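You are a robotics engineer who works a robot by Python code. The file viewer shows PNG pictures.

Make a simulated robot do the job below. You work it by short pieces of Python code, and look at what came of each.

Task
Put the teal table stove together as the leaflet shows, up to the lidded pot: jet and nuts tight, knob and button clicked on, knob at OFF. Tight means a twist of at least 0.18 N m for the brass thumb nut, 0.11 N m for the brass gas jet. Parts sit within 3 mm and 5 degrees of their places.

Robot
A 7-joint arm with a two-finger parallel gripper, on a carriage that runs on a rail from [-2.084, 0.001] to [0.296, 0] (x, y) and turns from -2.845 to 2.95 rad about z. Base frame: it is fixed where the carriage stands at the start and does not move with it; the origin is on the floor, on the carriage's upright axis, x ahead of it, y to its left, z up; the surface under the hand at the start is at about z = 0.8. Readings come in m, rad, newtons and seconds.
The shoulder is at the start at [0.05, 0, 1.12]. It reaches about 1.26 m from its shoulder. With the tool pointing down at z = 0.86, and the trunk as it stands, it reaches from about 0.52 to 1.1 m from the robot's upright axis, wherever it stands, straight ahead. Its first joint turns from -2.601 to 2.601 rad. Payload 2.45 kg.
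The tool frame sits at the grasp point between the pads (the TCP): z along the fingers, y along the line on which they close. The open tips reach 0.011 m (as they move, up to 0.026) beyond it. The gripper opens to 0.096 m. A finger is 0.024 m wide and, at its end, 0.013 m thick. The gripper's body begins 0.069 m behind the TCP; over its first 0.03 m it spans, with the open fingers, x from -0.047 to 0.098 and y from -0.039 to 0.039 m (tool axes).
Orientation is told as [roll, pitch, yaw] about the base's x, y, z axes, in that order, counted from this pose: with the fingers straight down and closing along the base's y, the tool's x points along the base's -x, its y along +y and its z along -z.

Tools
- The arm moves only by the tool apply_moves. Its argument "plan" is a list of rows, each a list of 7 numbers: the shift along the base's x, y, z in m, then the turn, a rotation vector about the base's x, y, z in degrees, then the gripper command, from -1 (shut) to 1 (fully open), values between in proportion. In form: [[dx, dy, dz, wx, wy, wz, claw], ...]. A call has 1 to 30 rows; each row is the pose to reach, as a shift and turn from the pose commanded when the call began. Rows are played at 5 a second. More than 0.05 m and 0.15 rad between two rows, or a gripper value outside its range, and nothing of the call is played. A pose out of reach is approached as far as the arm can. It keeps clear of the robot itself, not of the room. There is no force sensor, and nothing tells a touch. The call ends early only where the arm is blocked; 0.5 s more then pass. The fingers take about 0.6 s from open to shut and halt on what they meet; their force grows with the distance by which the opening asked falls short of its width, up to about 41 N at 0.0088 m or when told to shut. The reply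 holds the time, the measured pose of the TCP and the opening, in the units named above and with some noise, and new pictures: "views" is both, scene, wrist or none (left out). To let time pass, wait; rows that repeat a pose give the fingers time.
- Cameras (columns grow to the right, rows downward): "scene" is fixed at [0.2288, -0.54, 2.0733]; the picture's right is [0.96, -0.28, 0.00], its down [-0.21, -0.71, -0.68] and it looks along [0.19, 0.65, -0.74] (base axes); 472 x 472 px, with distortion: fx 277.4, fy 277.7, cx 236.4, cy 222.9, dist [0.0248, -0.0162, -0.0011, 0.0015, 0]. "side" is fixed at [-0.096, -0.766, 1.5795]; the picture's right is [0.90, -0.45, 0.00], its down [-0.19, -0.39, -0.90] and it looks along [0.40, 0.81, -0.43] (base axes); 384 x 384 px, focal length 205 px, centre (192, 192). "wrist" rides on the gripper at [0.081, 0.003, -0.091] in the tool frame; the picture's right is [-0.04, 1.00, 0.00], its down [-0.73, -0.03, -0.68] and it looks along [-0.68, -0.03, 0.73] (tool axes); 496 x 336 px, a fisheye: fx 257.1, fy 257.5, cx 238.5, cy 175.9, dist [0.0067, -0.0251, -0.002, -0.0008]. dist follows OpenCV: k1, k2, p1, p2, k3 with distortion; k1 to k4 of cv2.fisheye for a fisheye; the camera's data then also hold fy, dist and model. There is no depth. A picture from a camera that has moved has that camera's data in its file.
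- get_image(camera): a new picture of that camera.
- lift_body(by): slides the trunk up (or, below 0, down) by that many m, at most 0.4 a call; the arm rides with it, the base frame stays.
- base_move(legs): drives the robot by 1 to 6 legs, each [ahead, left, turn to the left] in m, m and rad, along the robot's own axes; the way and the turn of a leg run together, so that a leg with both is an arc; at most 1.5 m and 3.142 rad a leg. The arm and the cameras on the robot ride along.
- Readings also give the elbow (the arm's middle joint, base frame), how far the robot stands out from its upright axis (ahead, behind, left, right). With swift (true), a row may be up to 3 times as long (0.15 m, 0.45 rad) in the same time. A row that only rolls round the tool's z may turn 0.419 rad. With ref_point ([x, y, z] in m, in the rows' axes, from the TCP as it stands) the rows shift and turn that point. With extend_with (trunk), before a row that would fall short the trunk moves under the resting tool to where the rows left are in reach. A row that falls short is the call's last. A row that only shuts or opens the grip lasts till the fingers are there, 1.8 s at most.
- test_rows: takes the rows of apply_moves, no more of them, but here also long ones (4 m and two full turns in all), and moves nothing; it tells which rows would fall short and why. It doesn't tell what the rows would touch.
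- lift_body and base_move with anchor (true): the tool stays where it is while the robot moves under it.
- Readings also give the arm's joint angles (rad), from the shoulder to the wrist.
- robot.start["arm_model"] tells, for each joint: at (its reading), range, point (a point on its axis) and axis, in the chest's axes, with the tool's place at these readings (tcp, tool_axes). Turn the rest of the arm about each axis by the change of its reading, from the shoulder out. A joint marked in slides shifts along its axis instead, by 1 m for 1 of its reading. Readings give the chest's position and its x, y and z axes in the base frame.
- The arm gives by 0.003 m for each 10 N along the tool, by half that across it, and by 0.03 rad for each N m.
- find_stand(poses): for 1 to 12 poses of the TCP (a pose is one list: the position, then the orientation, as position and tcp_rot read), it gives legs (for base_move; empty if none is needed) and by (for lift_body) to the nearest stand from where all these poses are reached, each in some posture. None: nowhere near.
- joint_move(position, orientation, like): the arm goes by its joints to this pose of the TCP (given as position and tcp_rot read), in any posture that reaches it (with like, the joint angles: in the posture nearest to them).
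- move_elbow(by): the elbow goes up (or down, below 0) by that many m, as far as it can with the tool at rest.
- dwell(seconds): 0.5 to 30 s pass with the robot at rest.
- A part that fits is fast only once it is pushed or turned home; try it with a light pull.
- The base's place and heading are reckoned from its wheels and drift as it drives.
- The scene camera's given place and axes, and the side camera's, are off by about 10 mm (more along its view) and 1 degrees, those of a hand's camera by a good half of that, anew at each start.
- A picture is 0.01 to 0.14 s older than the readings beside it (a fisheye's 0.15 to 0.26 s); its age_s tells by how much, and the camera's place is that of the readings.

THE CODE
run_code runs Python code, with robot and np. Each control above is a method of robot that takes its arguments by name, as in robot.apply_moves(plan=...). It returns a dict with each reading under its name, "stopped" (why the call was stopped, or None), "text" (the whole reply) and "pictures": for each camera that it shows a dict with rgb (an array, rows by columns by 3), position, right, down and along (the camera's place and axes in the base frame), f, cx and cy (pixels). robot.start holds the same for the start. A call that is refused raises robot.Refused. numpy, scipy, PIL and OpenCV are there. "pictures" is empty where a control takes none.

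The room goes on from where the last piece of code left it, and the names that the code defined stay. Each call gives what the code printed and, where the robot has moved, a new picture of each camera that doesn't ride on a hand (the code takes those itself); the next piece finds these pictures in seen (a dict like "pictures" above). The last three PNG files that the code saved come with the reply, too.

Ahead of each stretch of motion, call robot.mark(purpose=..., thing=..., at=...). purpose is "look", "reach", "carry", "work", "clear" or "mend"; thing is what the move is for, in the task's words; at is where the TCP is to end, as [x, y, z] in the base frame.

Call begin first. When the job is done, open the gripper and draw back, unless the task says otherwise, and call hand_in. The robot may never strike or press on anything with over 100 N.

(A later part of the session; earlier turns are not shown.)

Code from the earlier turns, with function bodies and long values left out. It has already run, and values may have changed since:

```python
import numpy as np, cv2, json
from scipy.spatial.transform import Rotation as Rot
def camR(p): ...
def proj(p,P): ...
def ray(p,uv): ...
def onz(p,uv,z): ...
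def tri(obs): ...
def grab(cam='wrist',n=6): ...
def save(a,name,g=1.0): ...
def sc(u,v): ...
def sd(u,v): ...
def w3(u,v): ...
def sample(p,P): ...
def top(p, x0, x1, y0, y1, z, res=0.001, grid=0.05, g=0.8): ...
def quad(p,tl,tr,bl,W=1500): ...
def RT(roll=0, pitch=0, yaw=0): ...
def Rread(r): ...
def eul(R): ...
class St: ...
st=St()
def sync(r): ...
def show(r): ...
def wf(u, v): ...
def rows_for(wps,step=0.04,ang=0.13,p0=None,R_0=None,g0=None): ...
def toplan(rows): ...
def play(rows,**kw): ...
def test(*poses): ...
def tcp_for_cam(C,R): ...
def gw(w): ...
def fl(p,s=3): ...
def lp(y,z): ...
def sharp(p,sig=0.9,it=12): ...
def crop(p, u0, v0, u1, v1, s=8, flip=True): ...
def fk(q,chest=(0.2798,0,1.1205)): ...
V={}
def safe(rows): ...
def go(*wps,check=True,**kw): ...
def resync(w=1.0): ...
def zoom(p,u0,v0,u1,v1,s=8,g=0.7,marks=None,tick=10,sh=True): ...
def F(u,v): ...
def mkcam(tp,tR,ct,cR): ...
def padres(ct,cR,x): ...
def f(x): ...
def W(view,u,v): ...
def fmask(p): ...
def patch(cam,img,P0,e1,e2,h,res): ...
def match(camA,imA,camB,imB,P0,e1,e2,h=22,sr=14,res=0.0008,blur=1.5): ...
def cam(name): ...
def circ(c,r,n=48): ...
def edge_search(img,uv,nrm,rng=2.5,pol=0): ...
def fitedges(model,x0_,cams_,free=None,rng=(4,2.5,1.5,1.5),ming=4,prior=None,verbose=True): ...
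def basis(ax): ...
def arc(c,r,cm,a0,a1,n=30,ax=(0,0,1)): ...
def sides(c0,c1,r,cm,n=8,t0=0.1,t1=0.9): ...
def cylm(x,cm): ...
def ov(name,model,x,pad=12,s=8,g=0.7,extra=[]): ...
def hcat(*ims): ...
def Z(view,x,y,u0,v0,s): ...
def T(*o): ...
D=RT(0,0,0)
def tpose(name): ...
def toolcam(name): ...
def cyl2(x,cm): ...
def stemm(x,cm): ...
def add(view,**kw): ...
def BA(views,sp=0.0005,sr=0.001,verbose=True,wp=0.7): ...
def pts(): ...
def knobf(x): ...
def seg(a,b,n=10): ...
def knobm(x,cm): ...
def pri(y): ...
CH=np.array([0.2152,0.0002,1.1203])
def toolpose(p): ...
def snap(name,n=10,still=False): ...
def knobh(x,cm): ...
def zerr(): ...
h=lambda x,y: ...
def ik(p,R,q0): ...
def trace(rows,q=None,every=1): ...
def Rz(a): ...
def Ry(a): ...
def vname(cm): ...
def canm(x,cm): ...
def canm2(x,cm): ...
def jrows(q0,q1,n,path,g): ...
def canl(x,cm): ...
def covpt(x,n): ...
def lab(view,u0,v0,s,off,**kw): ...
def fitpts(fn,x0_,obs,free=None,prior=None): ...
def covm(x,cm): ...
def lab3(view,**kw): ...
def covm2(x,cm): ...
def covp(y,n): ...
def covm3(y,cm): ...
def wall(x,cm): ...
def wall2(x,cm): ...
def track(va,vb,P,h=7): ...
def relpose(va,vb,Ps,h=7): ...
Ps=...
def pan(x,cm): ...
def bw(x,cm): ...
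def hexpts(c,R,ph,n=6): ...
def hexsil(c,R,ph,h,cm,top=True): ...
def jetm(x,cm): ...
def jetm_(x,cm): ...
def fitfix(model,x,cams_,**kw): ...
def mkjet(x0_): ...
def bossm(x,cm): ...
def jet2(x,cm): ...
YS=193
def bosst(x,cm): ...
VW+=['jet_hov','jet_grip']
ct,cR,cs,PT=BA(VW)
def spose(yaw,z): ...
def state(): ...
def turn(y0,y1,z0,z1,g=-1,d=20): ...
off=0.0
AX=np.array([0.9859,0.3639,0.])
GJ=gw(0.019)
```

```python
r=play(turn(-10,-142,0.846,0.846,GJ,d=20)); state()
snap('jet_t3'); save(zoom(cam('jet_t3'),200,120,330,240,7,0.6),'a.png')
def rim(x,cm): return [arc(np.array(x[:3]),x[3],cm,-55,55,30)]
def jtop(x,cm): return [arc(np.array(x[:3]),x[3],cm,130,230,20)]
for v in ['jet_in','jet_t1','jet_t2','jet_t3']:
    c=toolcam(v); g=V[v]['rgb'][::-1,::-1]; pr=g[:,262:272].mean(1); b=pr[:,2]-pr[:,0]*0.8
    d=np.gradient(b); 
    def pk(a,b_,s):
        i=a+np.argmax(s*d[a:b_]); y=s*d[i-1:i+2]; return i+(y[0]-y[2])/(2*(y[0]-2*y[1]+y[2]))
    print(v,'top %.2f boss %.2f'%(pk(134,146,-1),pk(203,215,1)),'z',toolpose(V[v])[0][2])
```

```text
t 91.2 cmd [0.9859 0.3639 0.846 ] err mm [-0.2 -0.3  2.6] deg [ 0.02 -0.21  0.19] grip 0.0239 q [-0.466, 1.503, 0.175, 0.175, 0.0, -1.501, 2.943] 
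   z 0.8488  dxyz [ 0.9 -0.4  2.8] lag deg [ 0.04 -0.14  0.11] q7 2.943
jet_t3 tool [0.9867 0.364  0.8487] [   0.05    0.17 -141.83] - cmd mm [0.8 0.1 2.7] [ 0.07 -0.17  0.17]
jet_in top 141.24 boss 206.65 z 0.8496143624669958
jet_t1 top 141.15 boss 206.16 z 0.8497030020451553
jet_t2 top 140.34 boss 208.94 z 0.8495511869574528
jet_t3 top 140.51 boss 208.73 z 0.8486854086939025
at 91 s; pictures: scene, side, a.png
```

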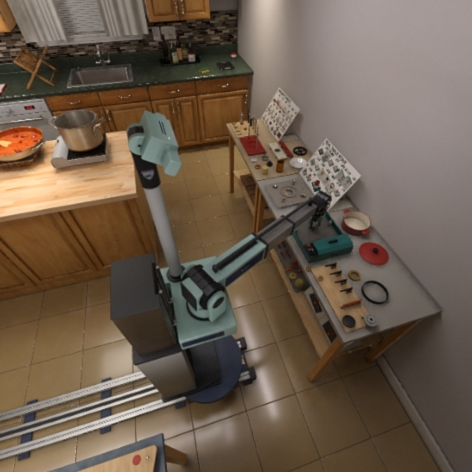

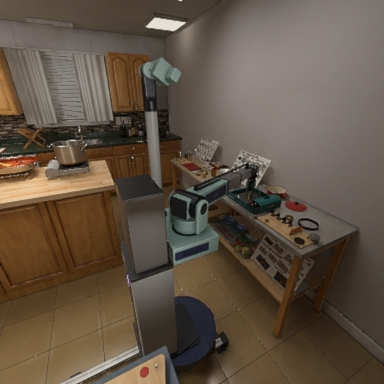

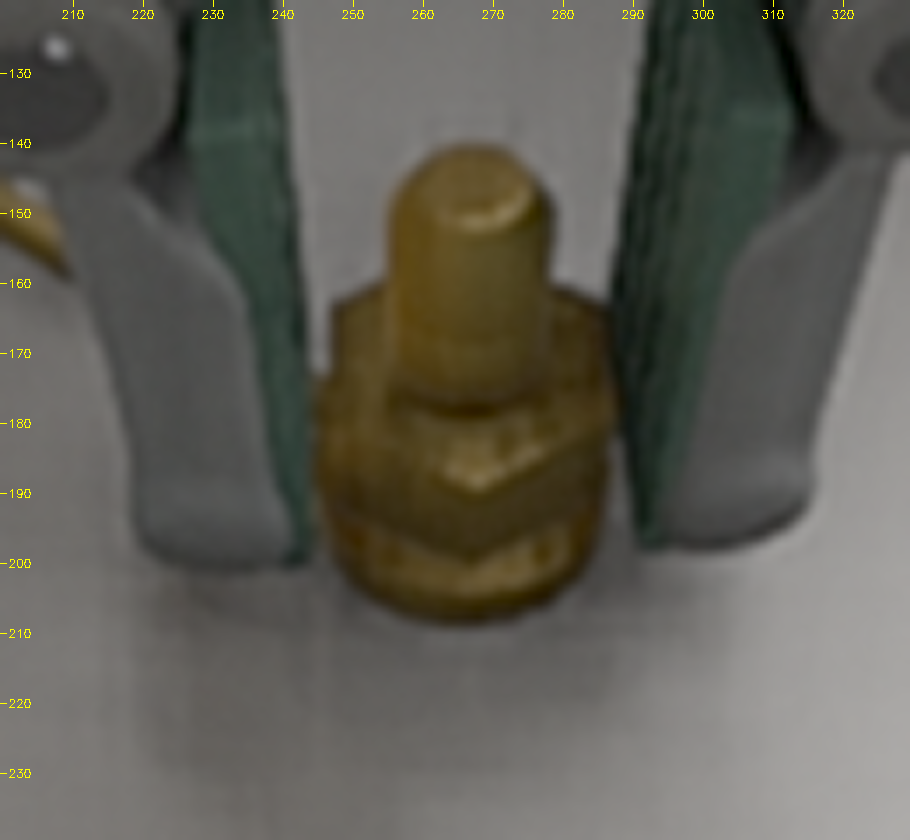

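```python
r=play([(*spose(-142,0.8485),GJ),(*spose(-142,0.8515),GJ),(*spose(-142,0.8515),GJ)]); state()
snap('jet_pull')
def edges(v):
    g=V[v]['rgb'][::-1,::-1]; pr=g[:,262:272].mean(1); d=np.gradient(pr[:,2])
    def pk(a,b_,s):
        i=a+np.argmax(s*d[a:b_]); y=s*d[i-1:i+2]; return i+(y[0]-y[2])/(2*(y[0]-2*y[1]+y[2]))
    print(v,'top %.2f boss %.2f'%(pk(134,146,-1),pk(200,216,1)),'z',toolpose(V[v])[0][2])
for v in ['jet_in','jet_t1','jet_t2','jet_t3','jet_pull']: edges(v)
```

```text
t 91.9 cmd [0.9859 0.3639 0.8515] err mm [-0.1 -0.3 -2.9] deg [-0.13 -0.03  0.08] grip 0.0239 q [-0.466, 1.504, 0.175, 0.175, -0.002, -1.503, 2.946] 
   z 0.8493  dxyz [ 0.9 -0.6 -2.2] lag deg [-0.09 -0.08 -0.03] q7 2.946
jet_pull tool [0.9866 0.3638 0.849 ] [   0.13    0.02 -141.98] - cmd mm [ 0.7 -0.1 -2.5] [-0.08 -0.1   0.02]
jet_in top 141.00 boss 210.29 z 0.8496143624669958
jet_t1 top 140.10 boss 210.19 z 0.8497030020451553
jet_t2 top 140.72 boss 209.38 z 0.8495511869574528
jet_t3 top 140.21 boss 209.11 z 0.8486854086939025
jet_pull top 140.25 boss 209.14 z 0.8490008640351031
at 92 s; pictures: scene, side
```

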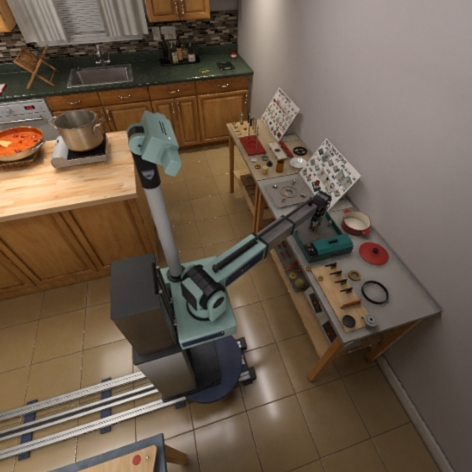

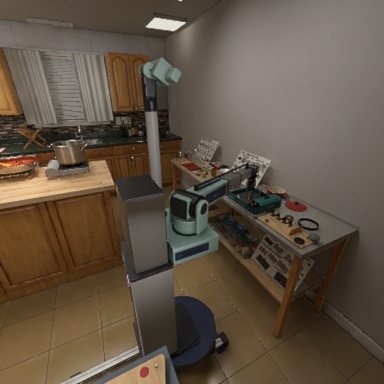

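```python
def stroke(ya,yb,z0,z1,gopen,ggrip,name,ycur):
    play([(*spose(ycur,z0),gopen),(*spose(ycur,z0),gopen)]+turn(ycur,ya,z0,z0,gopen,d=23.7))
    play([(*spose(ya,z0),ggrip)]+turn(ya,yb,z0,z1,ggrip,d=23.7)); s=state(); snap(name); return s
GO=gw(0.034); GJ=gw(0.021)
try:
    stroke(188,-142,0.8495,0.8495,GO,GJ,'jet_s2',-142)
except robot.Refused as e: print(e)
edges('jet_s2'); save(zoom(cam('jet_s2'),200,120,330,240,7,0.6),'a.png')
```

```text
t 95.9 cmd [0.9859 0.3639 0.8495] err mm [-0.6  0.1 -0.7] deg [-0.11 -0.02  0.17] grip 0.0338 q [-0.466, 1.504, 0.175, 0.175, -0.002, -1.506, -2.813] 
t 100.0 cmd [0.9859 0.3639 0.8495] err mm [-1.5 -1.3 -1.3] deg [ 0.03 -0.13  0.08] grip 0.023 q [-0.466, 1.503, 0.175, 0.175, 0.0, -1.501, 2.944] 
   z 0.8486  dxyz [ 0.3 -0.8 -0.9] lag deg [ 0.04 -0.11  0.04] q7 2.944
jet_s2 tool [0.986  0.3636 0.8484] [   0.05    0.13 -141.91] - cmd mm [ 0.1 -0.3 -1.1] [ 0.04 -0.14  0.09]
jet_s2 top 141.49 boss 209.26 z 0.8483940583242168
at 100 s; pictures: scene, side, a.png
```

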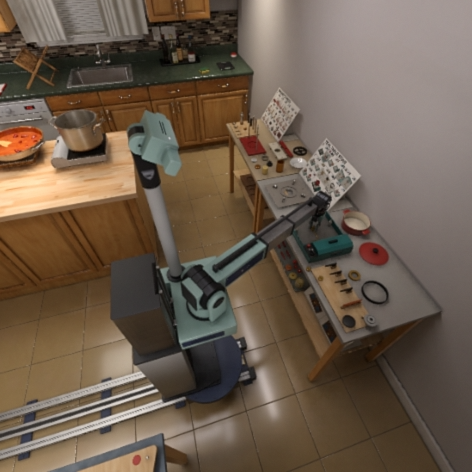

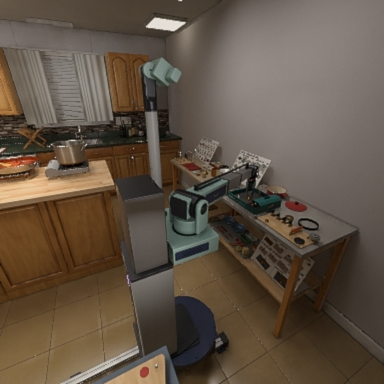

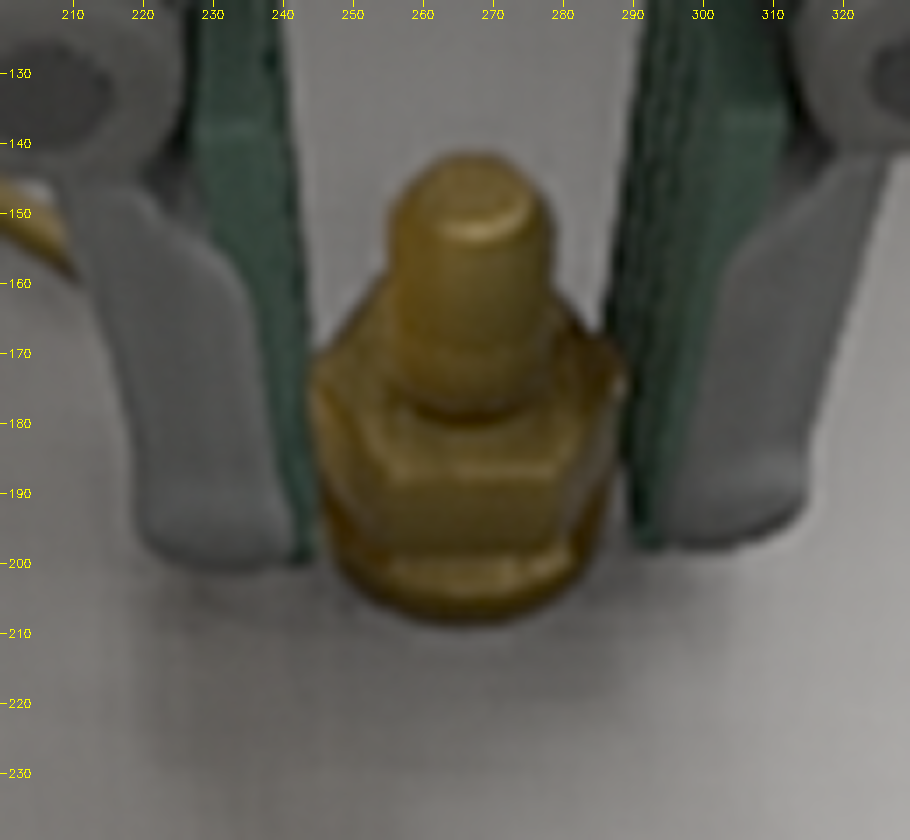

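```python
ims=[]; GJ=gw(0.0205)
for i,z in ((3,0.849),(4,0.8485)):
    pm,e=stroke(188,-142,z,z-0.0006,GO,GJ,'jet_s%d'%i,-142); edges('jet_s%d'%i); ims.append(zoom(cam('jet_s%d'%i),225,130,310,220,7,0.6))
    if e[2]>0.3: break
save(hcat(*ims),'a.png')
```

```text
t 104.0 cmd [0.9859 0.3639 0.849 ] err mm [-1.2  1.9  0. ] deg [-0.01  0.06  0.11] grip 0.0337 q [-0.468, 1.503, 0.175, 0.175, 0.0, -1.504, -2.815] 
t 108.1 cmd [0.9859 0.3639 0.8484] err mm [-0.4  0.5  0.1] deg [-0.04  0.05 -0.04] grip 0.0222 q [-0.466, 1.503, 0.175, 0.175, 0.0, -1.503, 2.946] 
   z 0.8487  dxyz [ 0.6 -0.2  0.3] lag deg [-0.01  0.01 -0.08] q7 2.946
jet_s3 tool [0.9861 0.3643 0.8482] [   0.01   -0.07 -142.06] - cmd mm [ 0.2  0.4 -0.2] [-0.05  0.05 -0.06]
jet_s3 top 141.59 boss 208.68 z 0.8482107063560954
t 112.3 cmd [0.9859 0.3639 0.8485] err mm [-0.4  0.8  0.4] deg [-0.06 -0.01 -0.06] grip 0.034 q [-0.466, 1.503, 0.175, 0.175, 0.0, -1.504, -2.813] 
t 116.2 cmd [0.9859 0.3639 0.8479] err mm [0.8 0.5 0.4] deg [ 0.16 -0.02  0.08] grip 0.0222 q [-0.466, 1.503, 0.175, 0.175, 0.002, -1.499, 2.946] 
   z 0.8487  dxyz [1.4 0.3 0.8] lag deg [ 0.19 -0.11 -0.04] q7 2.946
jet_s4 tool [0.9874 0.3648 0.8479] [  -0.07    0.21 -141.99] - cmd mm [1.5 0.9 0. ] [ 0.18 -0.12  0.01]
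jet_s4 top 140.88 boss 206.15 z 0.8479333990195835
at 116 s; pictures: scene, side, a.png
```

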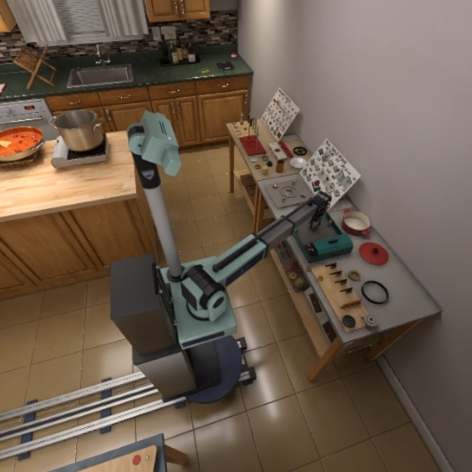

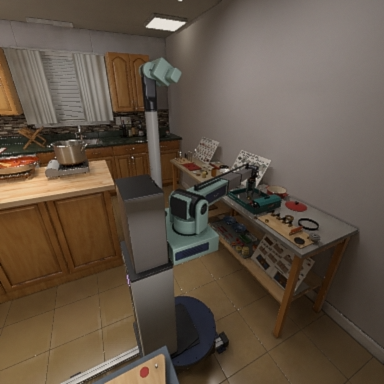

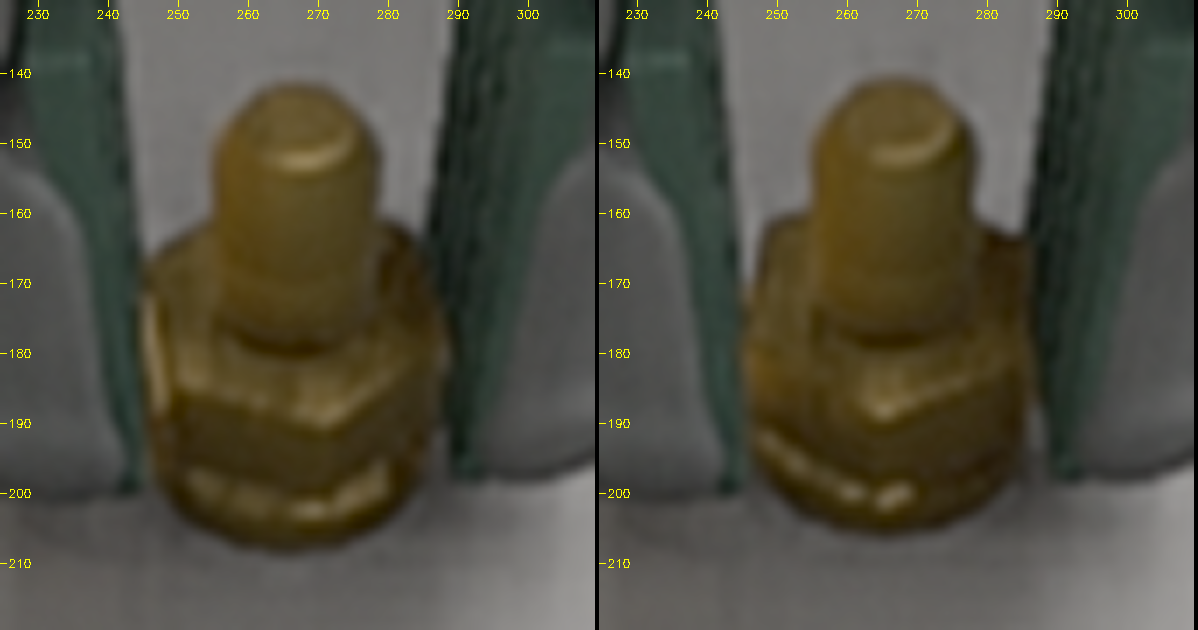

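```python
ims=[]; GJ=gw(0.0195)
for i,z in ((5,0.848),(6,0.8475)):
    pm,e=stroke(173,-142,z,z-0.0006,GO,GJ,'jet_s%d'%i,-142); edges('jet_s%d'%i); ims.append(zoom(cam('jet_s%d'%i),225,130,310,220,7,0.6))
    if e[2]>0.3 or st.r['grip_width']>0.0228: break
save(hcat(*ims),'a.png')
```

```text
t 120.2 cmd [0.9859 0.3639 0.848 ] err mm [-1.3  1.1  0.6] deg [ 0.07  0.11 -0.08] grip 0.0341 q [-0.466, 1.503, 0.175, 0.175, 0.003, -1.503, -2.552] 
t 124.1 cmd [0.9859 0.3639 0.8474] err mm [0.4 1.2 0.1] deg [-0.02 -0.16 -0.09] grip 0.0228 q [-0.466, 1.501, 0.175, 0.175, -0.002, -1.499, 2.948] 
   z 0.8474  dxyz [ 1.2 -0.  -0. ] lag deg [-0.04 -0.16 -0.17] q7 2.948
jet_s5 tool [0.9866 0.3643 0.8473] [   0.1     0.11 -142.14] - cmd mm [ 0.7  0.4 -0.1] [-0.02 -0.15 -0.14]
jet_s5 top 142.24 boss 207.27 z 0.8473243142991552
t 128.3 cmd [0.9859 0.3639 0.8475] err mm [-0.9  0.6  0.1] deg [ 0.11 -0.07  0.21] grip 0.034 q [-0.466, 1.501, 0.175, 0.175, 0.0, -1.499, -2.553] 
t 132.4 cmd [0.9859 0.3639 0.8469] err mm [-0.8 -0.7  0. ] deg [-0.05 -0.04 -0.15] grip 0.0227 q [-0.466, 1.501, 0.175, 0.175, 0.0, -1.501, 2.948] 
   z 0.8471  dxyz [ 0.3 -0.7  0.2] lag deg [-0.01 -0.02 -0.19] q7 2.948
jet_s6 tool [0.986  0.3641 0.8468] [   0.01   -0.01 -142.18] - cmd mm [ 0.1  0.2 -0.1] [-0.02 -0.   -0.18]
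jet_s6 top 142.78 boss 208.05 z 0.8467543756604352
at 132 s; pictures: scene, side, a.png
```

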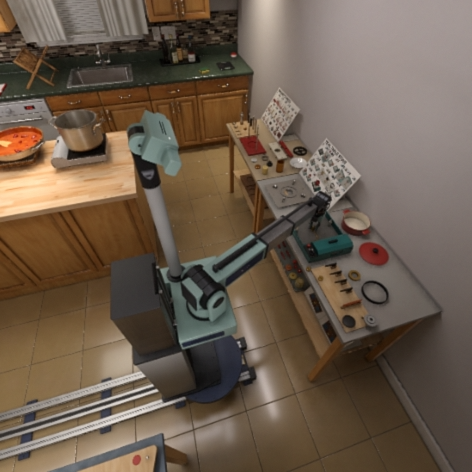

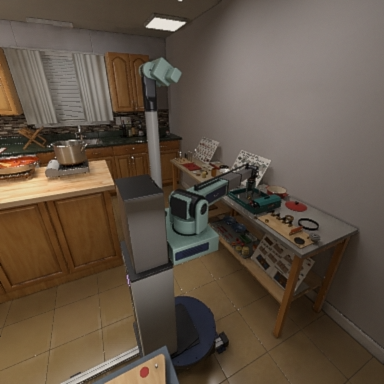

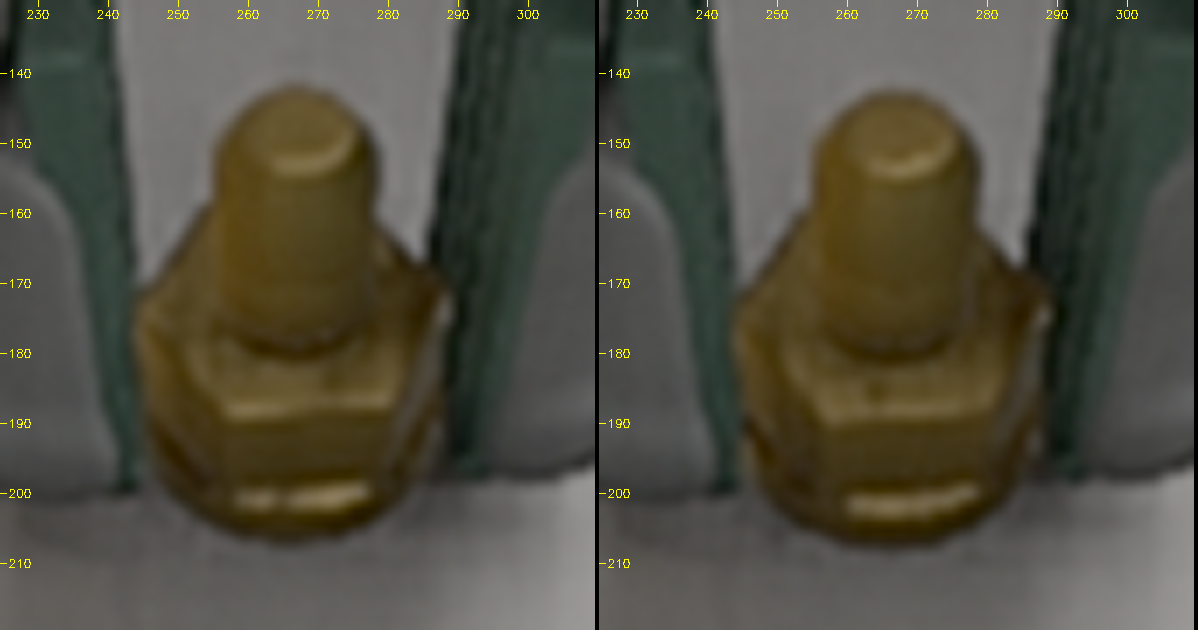

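```python
z=0.847; GF=gw(0.016)
play([(*spose(-142,z),GO),(*spose(-142,z),GO)]+turn(-142,-48,z,z,GO,d=23.7))
play([(*spose(-48,z),GF)]); state(); snap('jet_f0')
play(turn(-48,-60,z,z,GF,d=4)); state(); snap('jet_f1')
save(hcat(zoom(cam('jet_f0'),225,130,310,220,7,0.6),zoom(cam('jet_f1'),225,130,310,220,7,0.6)),'a.png')
```

```text
t 134.6 cmd [0.9859 0.3639 0.847 ] err mm [-1.  -0.3 -1.1] deg [ 0.07 -0.17  0.04] grip 0.0341 q [-0.468, 1.501, 0.175, 0.175, -0.002, -1.499, 1.304] 
t 135.9 cmd [0.9859 0.3639 0.847 ] err mm [-0.9 -0.3 -1. ] deg [ 0.07 -0.17  0.04] grip 0.0233 q [-0.468, 1.501, 0.175, 0.175, -0.002, -1.499, 1.304] 
   z 0.8468  dxyz [ 0.3  0.2 -0.2] lag deg [-0.01 -0.16  0.08] q7 1.304
jet_f0 tool [0.9862 0.3648 0.8468] [  0.13  -0.08 -47.91] - cmd mm [ 0.3  0.9 -0.2] [ 0.02 -0.15  0.09]
t 137.1 cmd [0.9859 0.3639 0.847 ] err mm [-0.8 -0.2 -1.1] deg [-0.07 -0.11  0.81] grip 0.0225 q [-0.468, 1.501, 0.175, 0.175, -0.002, -1.499, 1.503] 
   z 0.8467  dxyz [ 0.3  0.3 -0.3] lag deg [-0.06 -0.14  0.74] q7 1.503
jet_f1 tool [0.9859 0.3647 0.8466] [  0.08  -0.11 -59.26] - cmd mm [-0.   0.8 -0.4] [-0.05 -0.12  0.74]
at 137 s; pictures: scene, side, a.png
```

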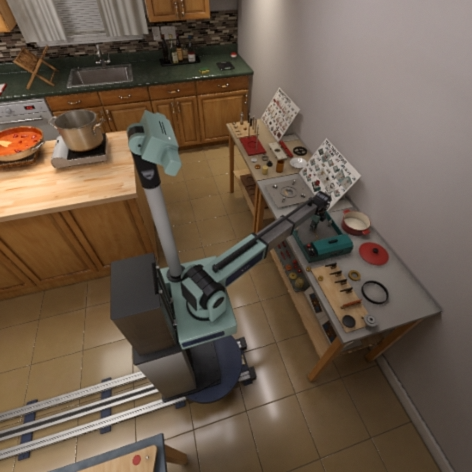

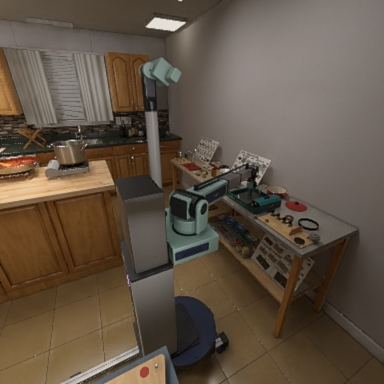

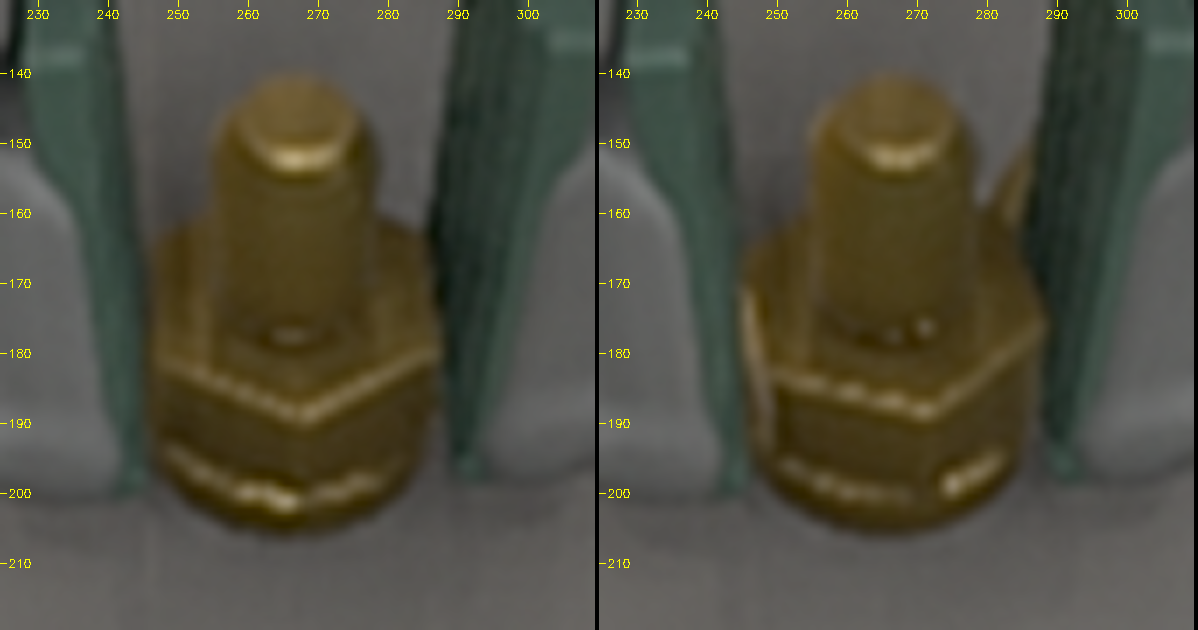

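```python
save(hcat(zoom(cam('btn_grip'),325,45,400,175,7,0.6),zoom(cam('C'),285,90,345,240,6,0.6)),'a.png')
save(zoom(cam('kn_hov'),210,75,310,130,10,0.6),'b.png')
save(hcat(zoom(cam('A'),310,175,365,295,8,0.6),zoom(cam('cov_in3'),158,155,205,295,7,0.6),zoom(cam('jet_hov'),62,150,158,305,6,0.6)),'c.png')
```

```text
at 137 s; pictures: a.png, b.png, c.png
```

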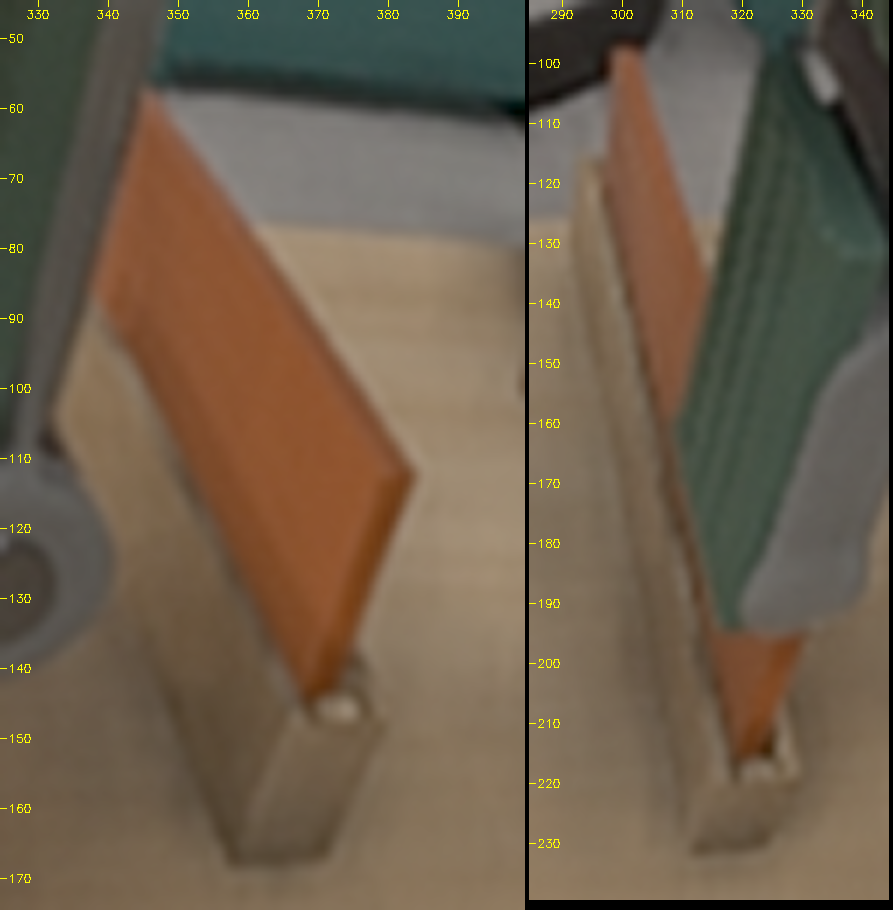

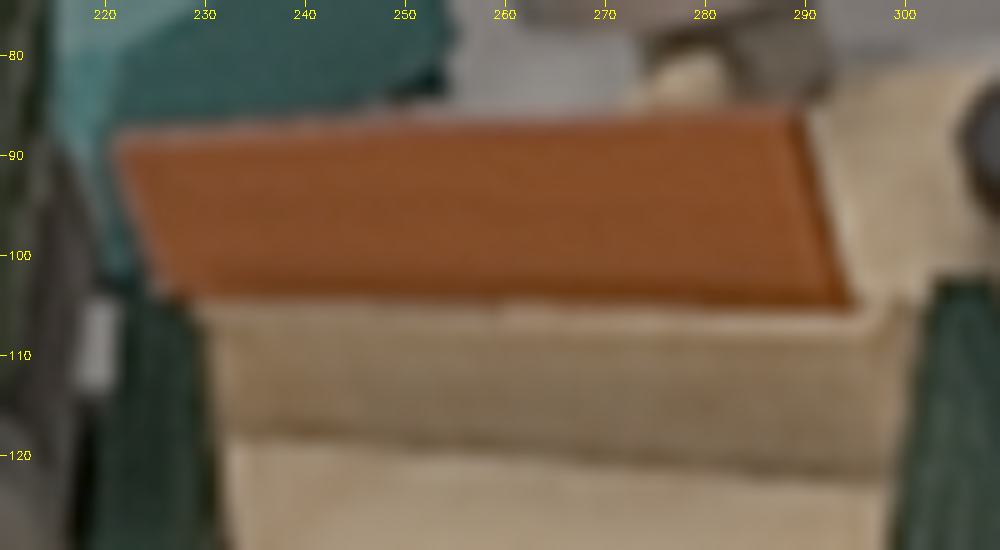

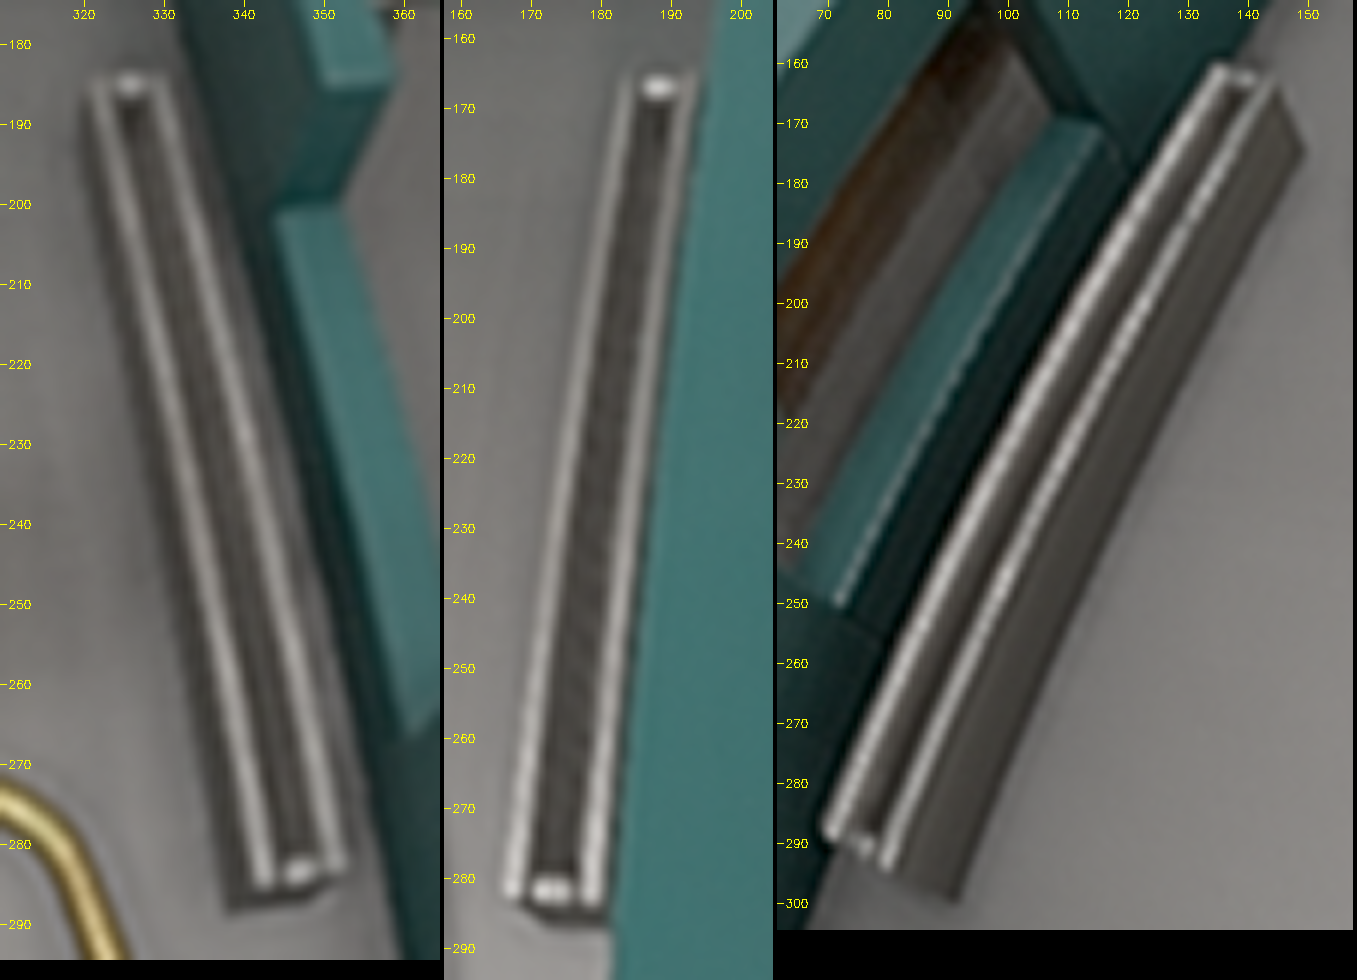

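```python
tp_,tR_=relpose('cov_in','cov_in3',Ps); cs['cov_in3']=mkcam(tp_,tR_,ct,cR)
a=lambda x,y:Z('A',x,y,310,175,8); c3=lambda x,y:Z('cov_in3',x-444,y,158,155,7); j=lambda x,y:Z('jet_hov',x-777,y,62,150,6)
sr=T(a(131,84),c3(658,87),j(866,846)); sf=T(a(299,872),c3(551,890),j(1244,77))
T(a(264,882),c3(513,890),j(1268,82)); T(a(337,866),c3(592,895),j(1220,70)); T(a(226,913),j(1306,151))
g=lambda x,y:Z('btn_grip',x,y,325,45,7); cc=lambda x,y:Z('C',x-529,y,285,90,6); k=lambda x,y:Z('kn_hov',x,y,210,75,10)
pf=T(g(407,473),k(797,112)); pr_=T(g(146,89),cc(626,46),k(115,141))
T(g(340,708),cc(759,770)); T(g(229,868),cc(692,854)); T(g(329,864),cc(770,844))
T(g(322,700),cc(748,757),k(845,308))
```

```text
res [ 0.03 -0.1  -0.    0.05  0.04 -0.02 -0.02 -0.12 -0.09  0.01  0.01  0.05  0.    0.03 -0.13  0.05  0.01 -0.06 -0.02 -0.    0.09 -0.    0.1   0.11] q [0.09 0.18 0.08 0.09 0.08 0.13 0.28 0.16 0.03 0.03 0.13 0.11]
[1.0739 0.265  0.8257] [[0.5, -0.2], [-0.4, 0.4], [0.2, 0.5]]
[0.9686 0.2657 0.8265] [[-0.2, 0.2], [0.3, -0.3], [0.0, -0.2]]
[0.9684 0.2696 0.8263] [[-0.2, 0.5], [0.0, -0.4], [-0.3, -0.0]]
[0.9684 0.2615 0.8267] [[-0.1, 0.0], [0.4, -0.3], [0.3, -0.3]]
[0.9684 0.2702 0.8128] [[-0.0, 0.0], [-0.0, -0.0]]
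[ 0.8923 -0.1229  0.8448] [[-0.0, -0.1], [0.1, 0.0]]
[ 0.9932 -0.1279  0.8396] [[9.8, 11.7], [-6.4, -5.2], [-4.2, -2.0]]
[ 0.8874 -0.1211  0.8253] [[0.3, 0.2], [-0.3, -0.2]]
[ 0.8875 -0.117   0.806 ] [[0.2, 0.1], [-0.2, -0.1]]
[ 0.8878 -0.1269  0.8058] [[0.5, 0.4], [-0.5, -0.4]]
[ 0.8898 -0.1203  0.8247] [[0.8, 1.3], [-0.0, 0.3], [-1.0, -0.3]]
at 137 s; pictures: none, as the robot has not moved
```

```python
tc=toolcam('kn_grip')
for uv in [(232.5,195),(232.5,185),(230,170),(227,158),(222.5,144),(205,128),(302,192),(302.5,184),(305,168),(308.5,155),(313,142),(333,124)]:
    d=ray(tc,np.array(F(*uv),float)); t=(0.011-ct[0])/d[0]; P=ct+t*d; print(uv,'half-thickness beyond pad %.1f mm'%((abs(P[1])-0.0047)*1000),'above tip %.1f'%((0.025-P[2])*1000))
robot.mark(purpose='clear',thing='brass gas jet',at=[0.986,0.36,0.92])
r=play([(*spose(-59.5,0.847),GO),(*spose(-59.5,0.847),GO)]+rows_for([(*spose(-56,0.88),GO,0.02)],p0=spose(-59.5,0.847)[0],R_0=RT(0,0,-59.5),g0=GO))
snap('jet_done')
psh=np.array([0.9405,-0.1222,0.859])
robot.mark(purpose='reach',thing='orange heat shield',at=psh.tolist())
r=go(([0.98,0.33,0.935],RT(0,0,-42),GO),([0.95,0.0,0.94],RT(0,0,-5),gw(0.03)),([0.925,-0.1215,0.905],D,gw(0.028)))
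snap('sh_pre',still=True)
save(zoom(cam('jet_done'),215,140,320,240,7,0.6),'a.png')
save(fl(sharp(V['sh_pre'])),'b.png',0.7)
```

```text
(232.5, 195) half-thickness beyond pad 12.8 mm above tip 2.9
(232.5, 185) half-thickness beyond pad 12.1 mm above tip 11.1
(230, 170) half-thickness beyond pad 12.4 mm above tip 22.1
(227, 158) half-thickness beyond pad 13.0 mm above tip 29.8
(222.5, 144) half-thickness beyond pad 14.1 mm above tip 38.0
(205, 128) half-thickness beyond pad 19.9 mm above tip 46.7
(302, 192) half-thickness beyond pad 12.9 mm above tip 2.9
(302.5, 184) half-thickness beyond pad 12.3 mm above tip 9.6
(305, 168) half-thickness beyond pad 11.9 mm above tip 21.5
(308.5, 155) half-thickness beyond pad 12.3 mm above tip 29.9
(313, 142) half-thickness beyond pad 13.1 mm above tip 37.5
(333, 124) half-thickness beyond pad 19.9 mm above tip 46.8
t 138.3 cmd [0.9859 0.3639 0.88  ] err mm [-1.6  1.   0.4] deg [-0.1  -0.06 -0.09] grip 0.0339 q [-0.468, 1.543, 0.173, 0.173, -0.002, -1.541, 1.449] 
jet_done tool [0.9846 0.3648 0.8806] [  0.05  -0.08 -56.17] - cmd mm [-1.3  0.9  0.6] [-0.04 -0.09 -0.17]
t 141.9 cmd [ 0.925  -0.1215  0.905 ] err mm [ 0.3  2.6 -1.8] deg [-0.17  0.06 -0.06] grip 0.0286 q [0.182, 1.571, 0.106, 0.105, -0.003, -1.573, -0.178] 
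sh_pre tool [ 0.9251 -0.1199  0.9032] [-0.28  0.18 -0.17] - cmd mm [ 0.1  1.6 -1.8] [-0.28  0.18 -0.17]
at 142 s; pictures: scene, side, a.png, b.png
```

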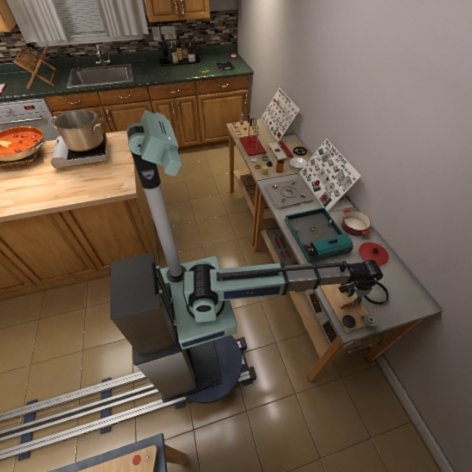

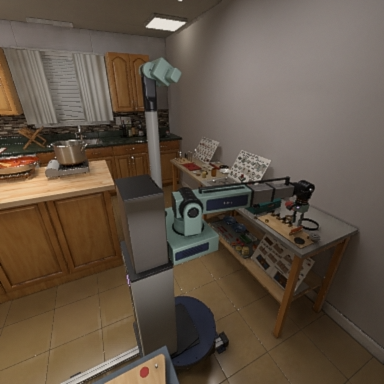

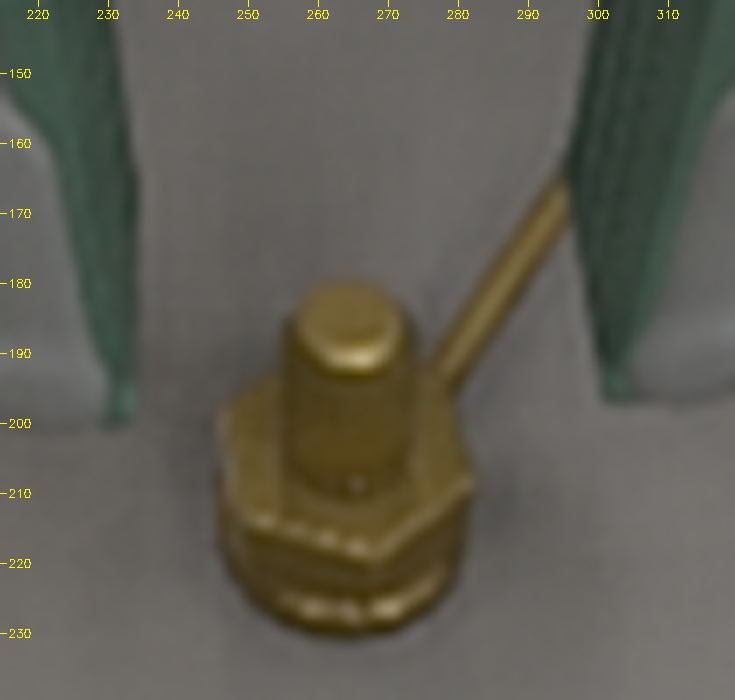

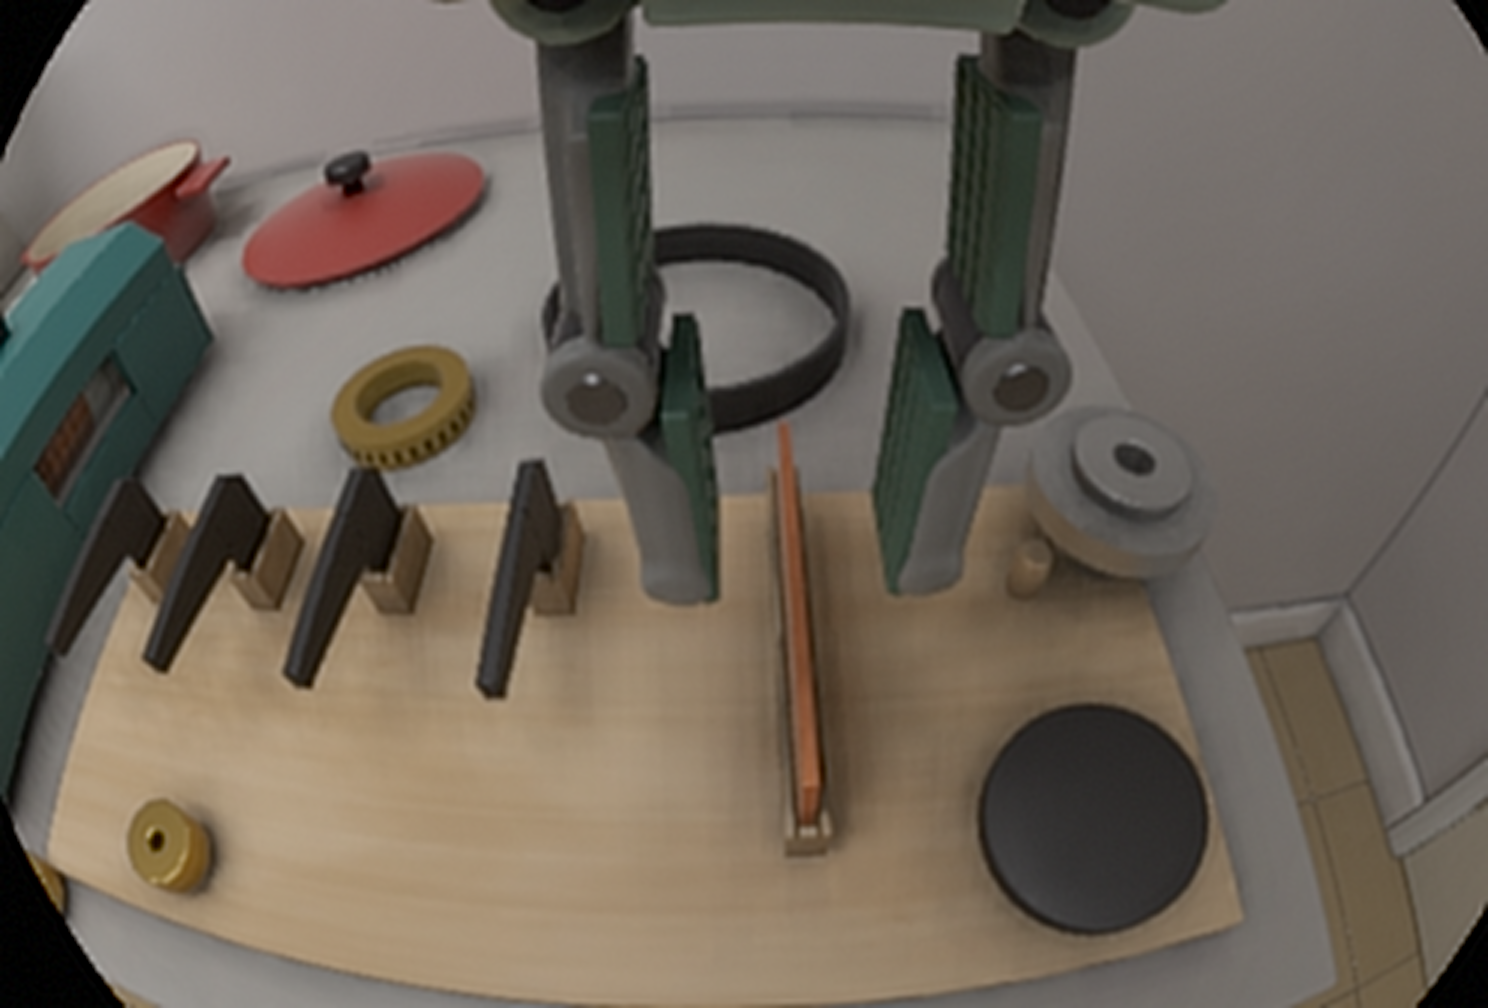

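```python
add('sh_pre',nut1=(156,839),bfr=(1243,918),lidknob=(347,164),bodyRR=(180,263))
VW+=['sh_pre']; ct,cR,cs,PT=BA(VW,verbose=False); print(ct,tpose('sh_pre')[0])
def plate(x,cm):
    cx,cy,yaw,L,zt,th=x[:6]; d=np.array([np.cos(yaw),np.sin(yaw),0]); n=np.array([-d[1],d[0],0]); c=np.array([cx,cy,zt]); dn=np.array([0,x[6],-1.])
    nm=vname(cm); f=c-d*L/2; r=c+d*L/2; h=th/2
    if nm=='kn_hov': return [seg(f+d*.01-n*h,r-d*.01-n*h,20),seg(f-n*h+dn*.003,f-n*h+dn*.016,8),seg(r+n*h+dn*.003,r+n*h+dn*.016,8)]
    if nm=='btn_grip': return [seg(f+d*.005-n*h,r-d*.02-n*h,20),seg(f-n*h+dn*.003,f-n*h+dn*.014,8)]
    if nm=='C': return [seg(r-d*.005-n*h,r-d*.03-n*h,10),seg(r+n*h+dn*.003,r+n*h+dn*.012,8),seg(r-n*h*.6,r+n*h*.6,3)]
    return [seg(r-d*.002+n*h,r-d*.02+n*h,8),seg(r-d*.002-n*h,r-d*.02-n*h,8),seg(r-n*h*.5,r+n*h*.5,3),seg(f-n*h*.5,f+n*h*.5,3)]
T(W('sh_pre',809,783),g(407,473),k(797,112)); T(W('sh_pre',784,425),cc(626,46),k(115,141))
xp=fitedges(plate,[0.941,-0.1225,0,0.1,0.8448,0.003,0],[cam(v) for v in('sh_pre','kn_hov','btn_grip','C')],rng=(2.5,1.5,1.5))
save(hcat(ov('sh_pre',plate,xp,s=6),ov('btn_grip',plate,xp,s=6),ov('kn_hov',plate,xp,s=6)),'a.png')
```

```text
[ 0.0854  0.0081 -0.0831] [ 0.9248 -0.1197  0.903 ]
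[ 0.8909 -0.1211  0.846 ] [[-1.0, -0.6], [1.3, -0.0], [0.1, 0.4]]
[ 0.9907 -0.1212  0.8458] [[0.3, 1.1], [-0.1, -1.1], [-0.1, 0.2]]
fit [ 0.9409 -0.121  -0.0014  0.1005  0.8462  0.0031 -0.0009] med res px 0.19 n 104
at 142 s; pictures: a.png
```

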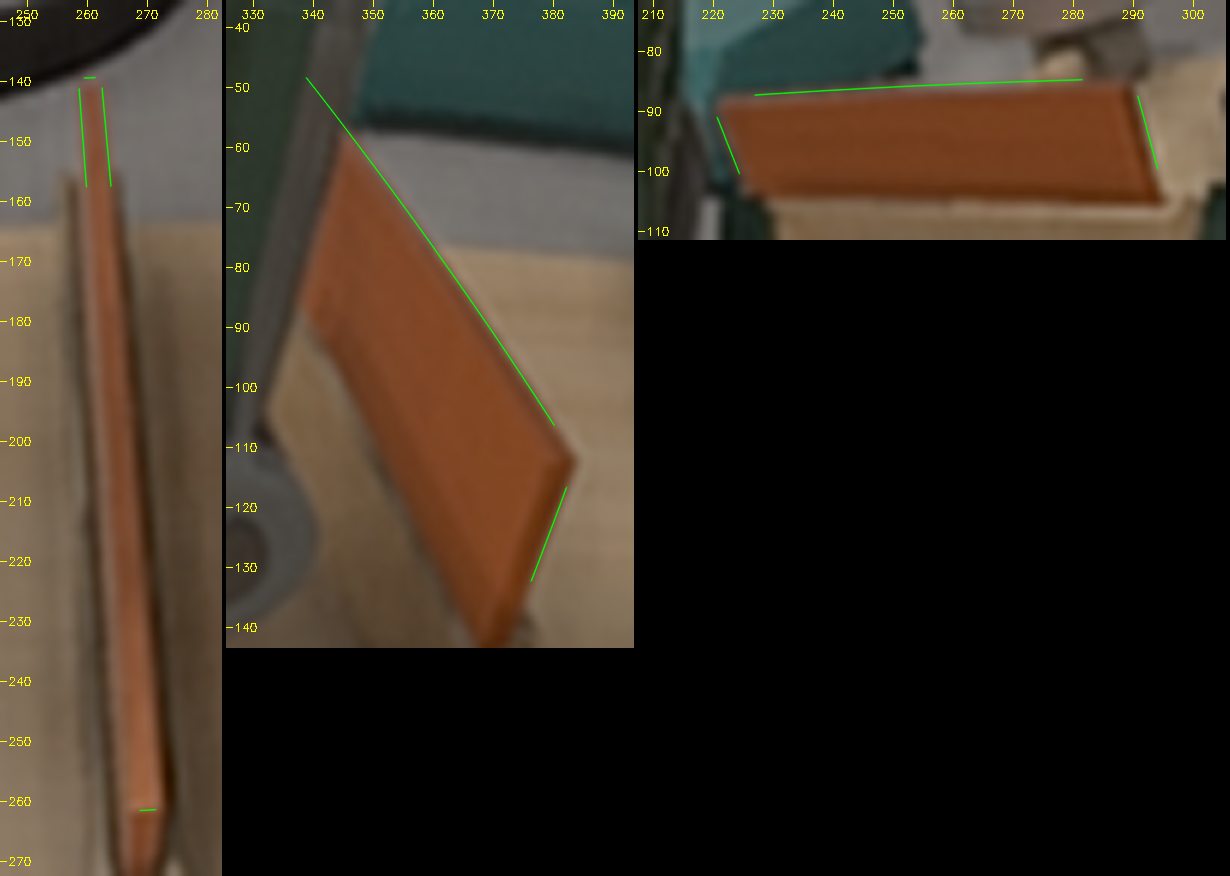

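```python
psh=np.array([0.941,-0.1226,0.8605]); Rs=RT(0.2,-0.1,0.1)
r=go((psh+[0,0,0.018],Rs,gw(0.024),0.02),(psh+[0,0,0.002],Rs,gw(0.02),0.01),(psh,Rs,gw(0.012)),(None,None,-1))
snap('sh_grip')
pq=np.array([1.0212,0.2654,0.8685]); Rq=RT(0.2,-0.1,-0.35)
robot.mark(purpose='carry',thing='orange heat shield',at=pq.tolist())
r=go((psh+[0,0,0.025],Rs,-1,0.0125),(psh+[0.002,0.005,0.06],Rs,-1),([0.97,0.02,0.965],Rq,-1),([1.018,0.245,0.968],Rq,-1),(pq+[0,0,0.07],Rq,-1),(pq+[0,0,0.026],Rq,-1,0.022))
snap('sh_hov',still=True)
save(hcat(zoom(cam('sh_grip'),225,85,320,300,5,0.6),zoom(cam('sh_hov'),215,85,340,300,5,0.6)),'a.png')
save(fl(sharp(V['sh_hov'])),'b.png',0.7)
```

```text
t 144.3 cmd [ 0.941  -0.1226  0.8605] err mm [-1.1  0.7  1.7] deg [0.03 0.1  0.13] grip 0.0029 q [0.182, 1.51, 0.113, 0.113, 0.003, -1.511, -0.183] 
sh_grip tool [ 0.9393 -0.1219  0.8616] [0.2  0.02 0.17] - cmd mm [-1.7  0.7  1.1] [0.   0.12 0.07]
t 148.0 cmd [1.0212 0.2654 0.8945] err mm [-1.7  1.8 -2.1] deg [-0.14  0.16  0.12] grip 0.0029 q [-0.339, 1.559, 0.169, 0.169, 0.0, -1.557, 0.344] 
sh_hov tool [1.0191 0.2657 0.8935] [ 0.04 -0.02 -0.22] - cmd mm [-2.1  0.3 -1. ] [-0.16  0.08  0.13]
at 149 s; pictures: scene, side, a.png, b.png
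```

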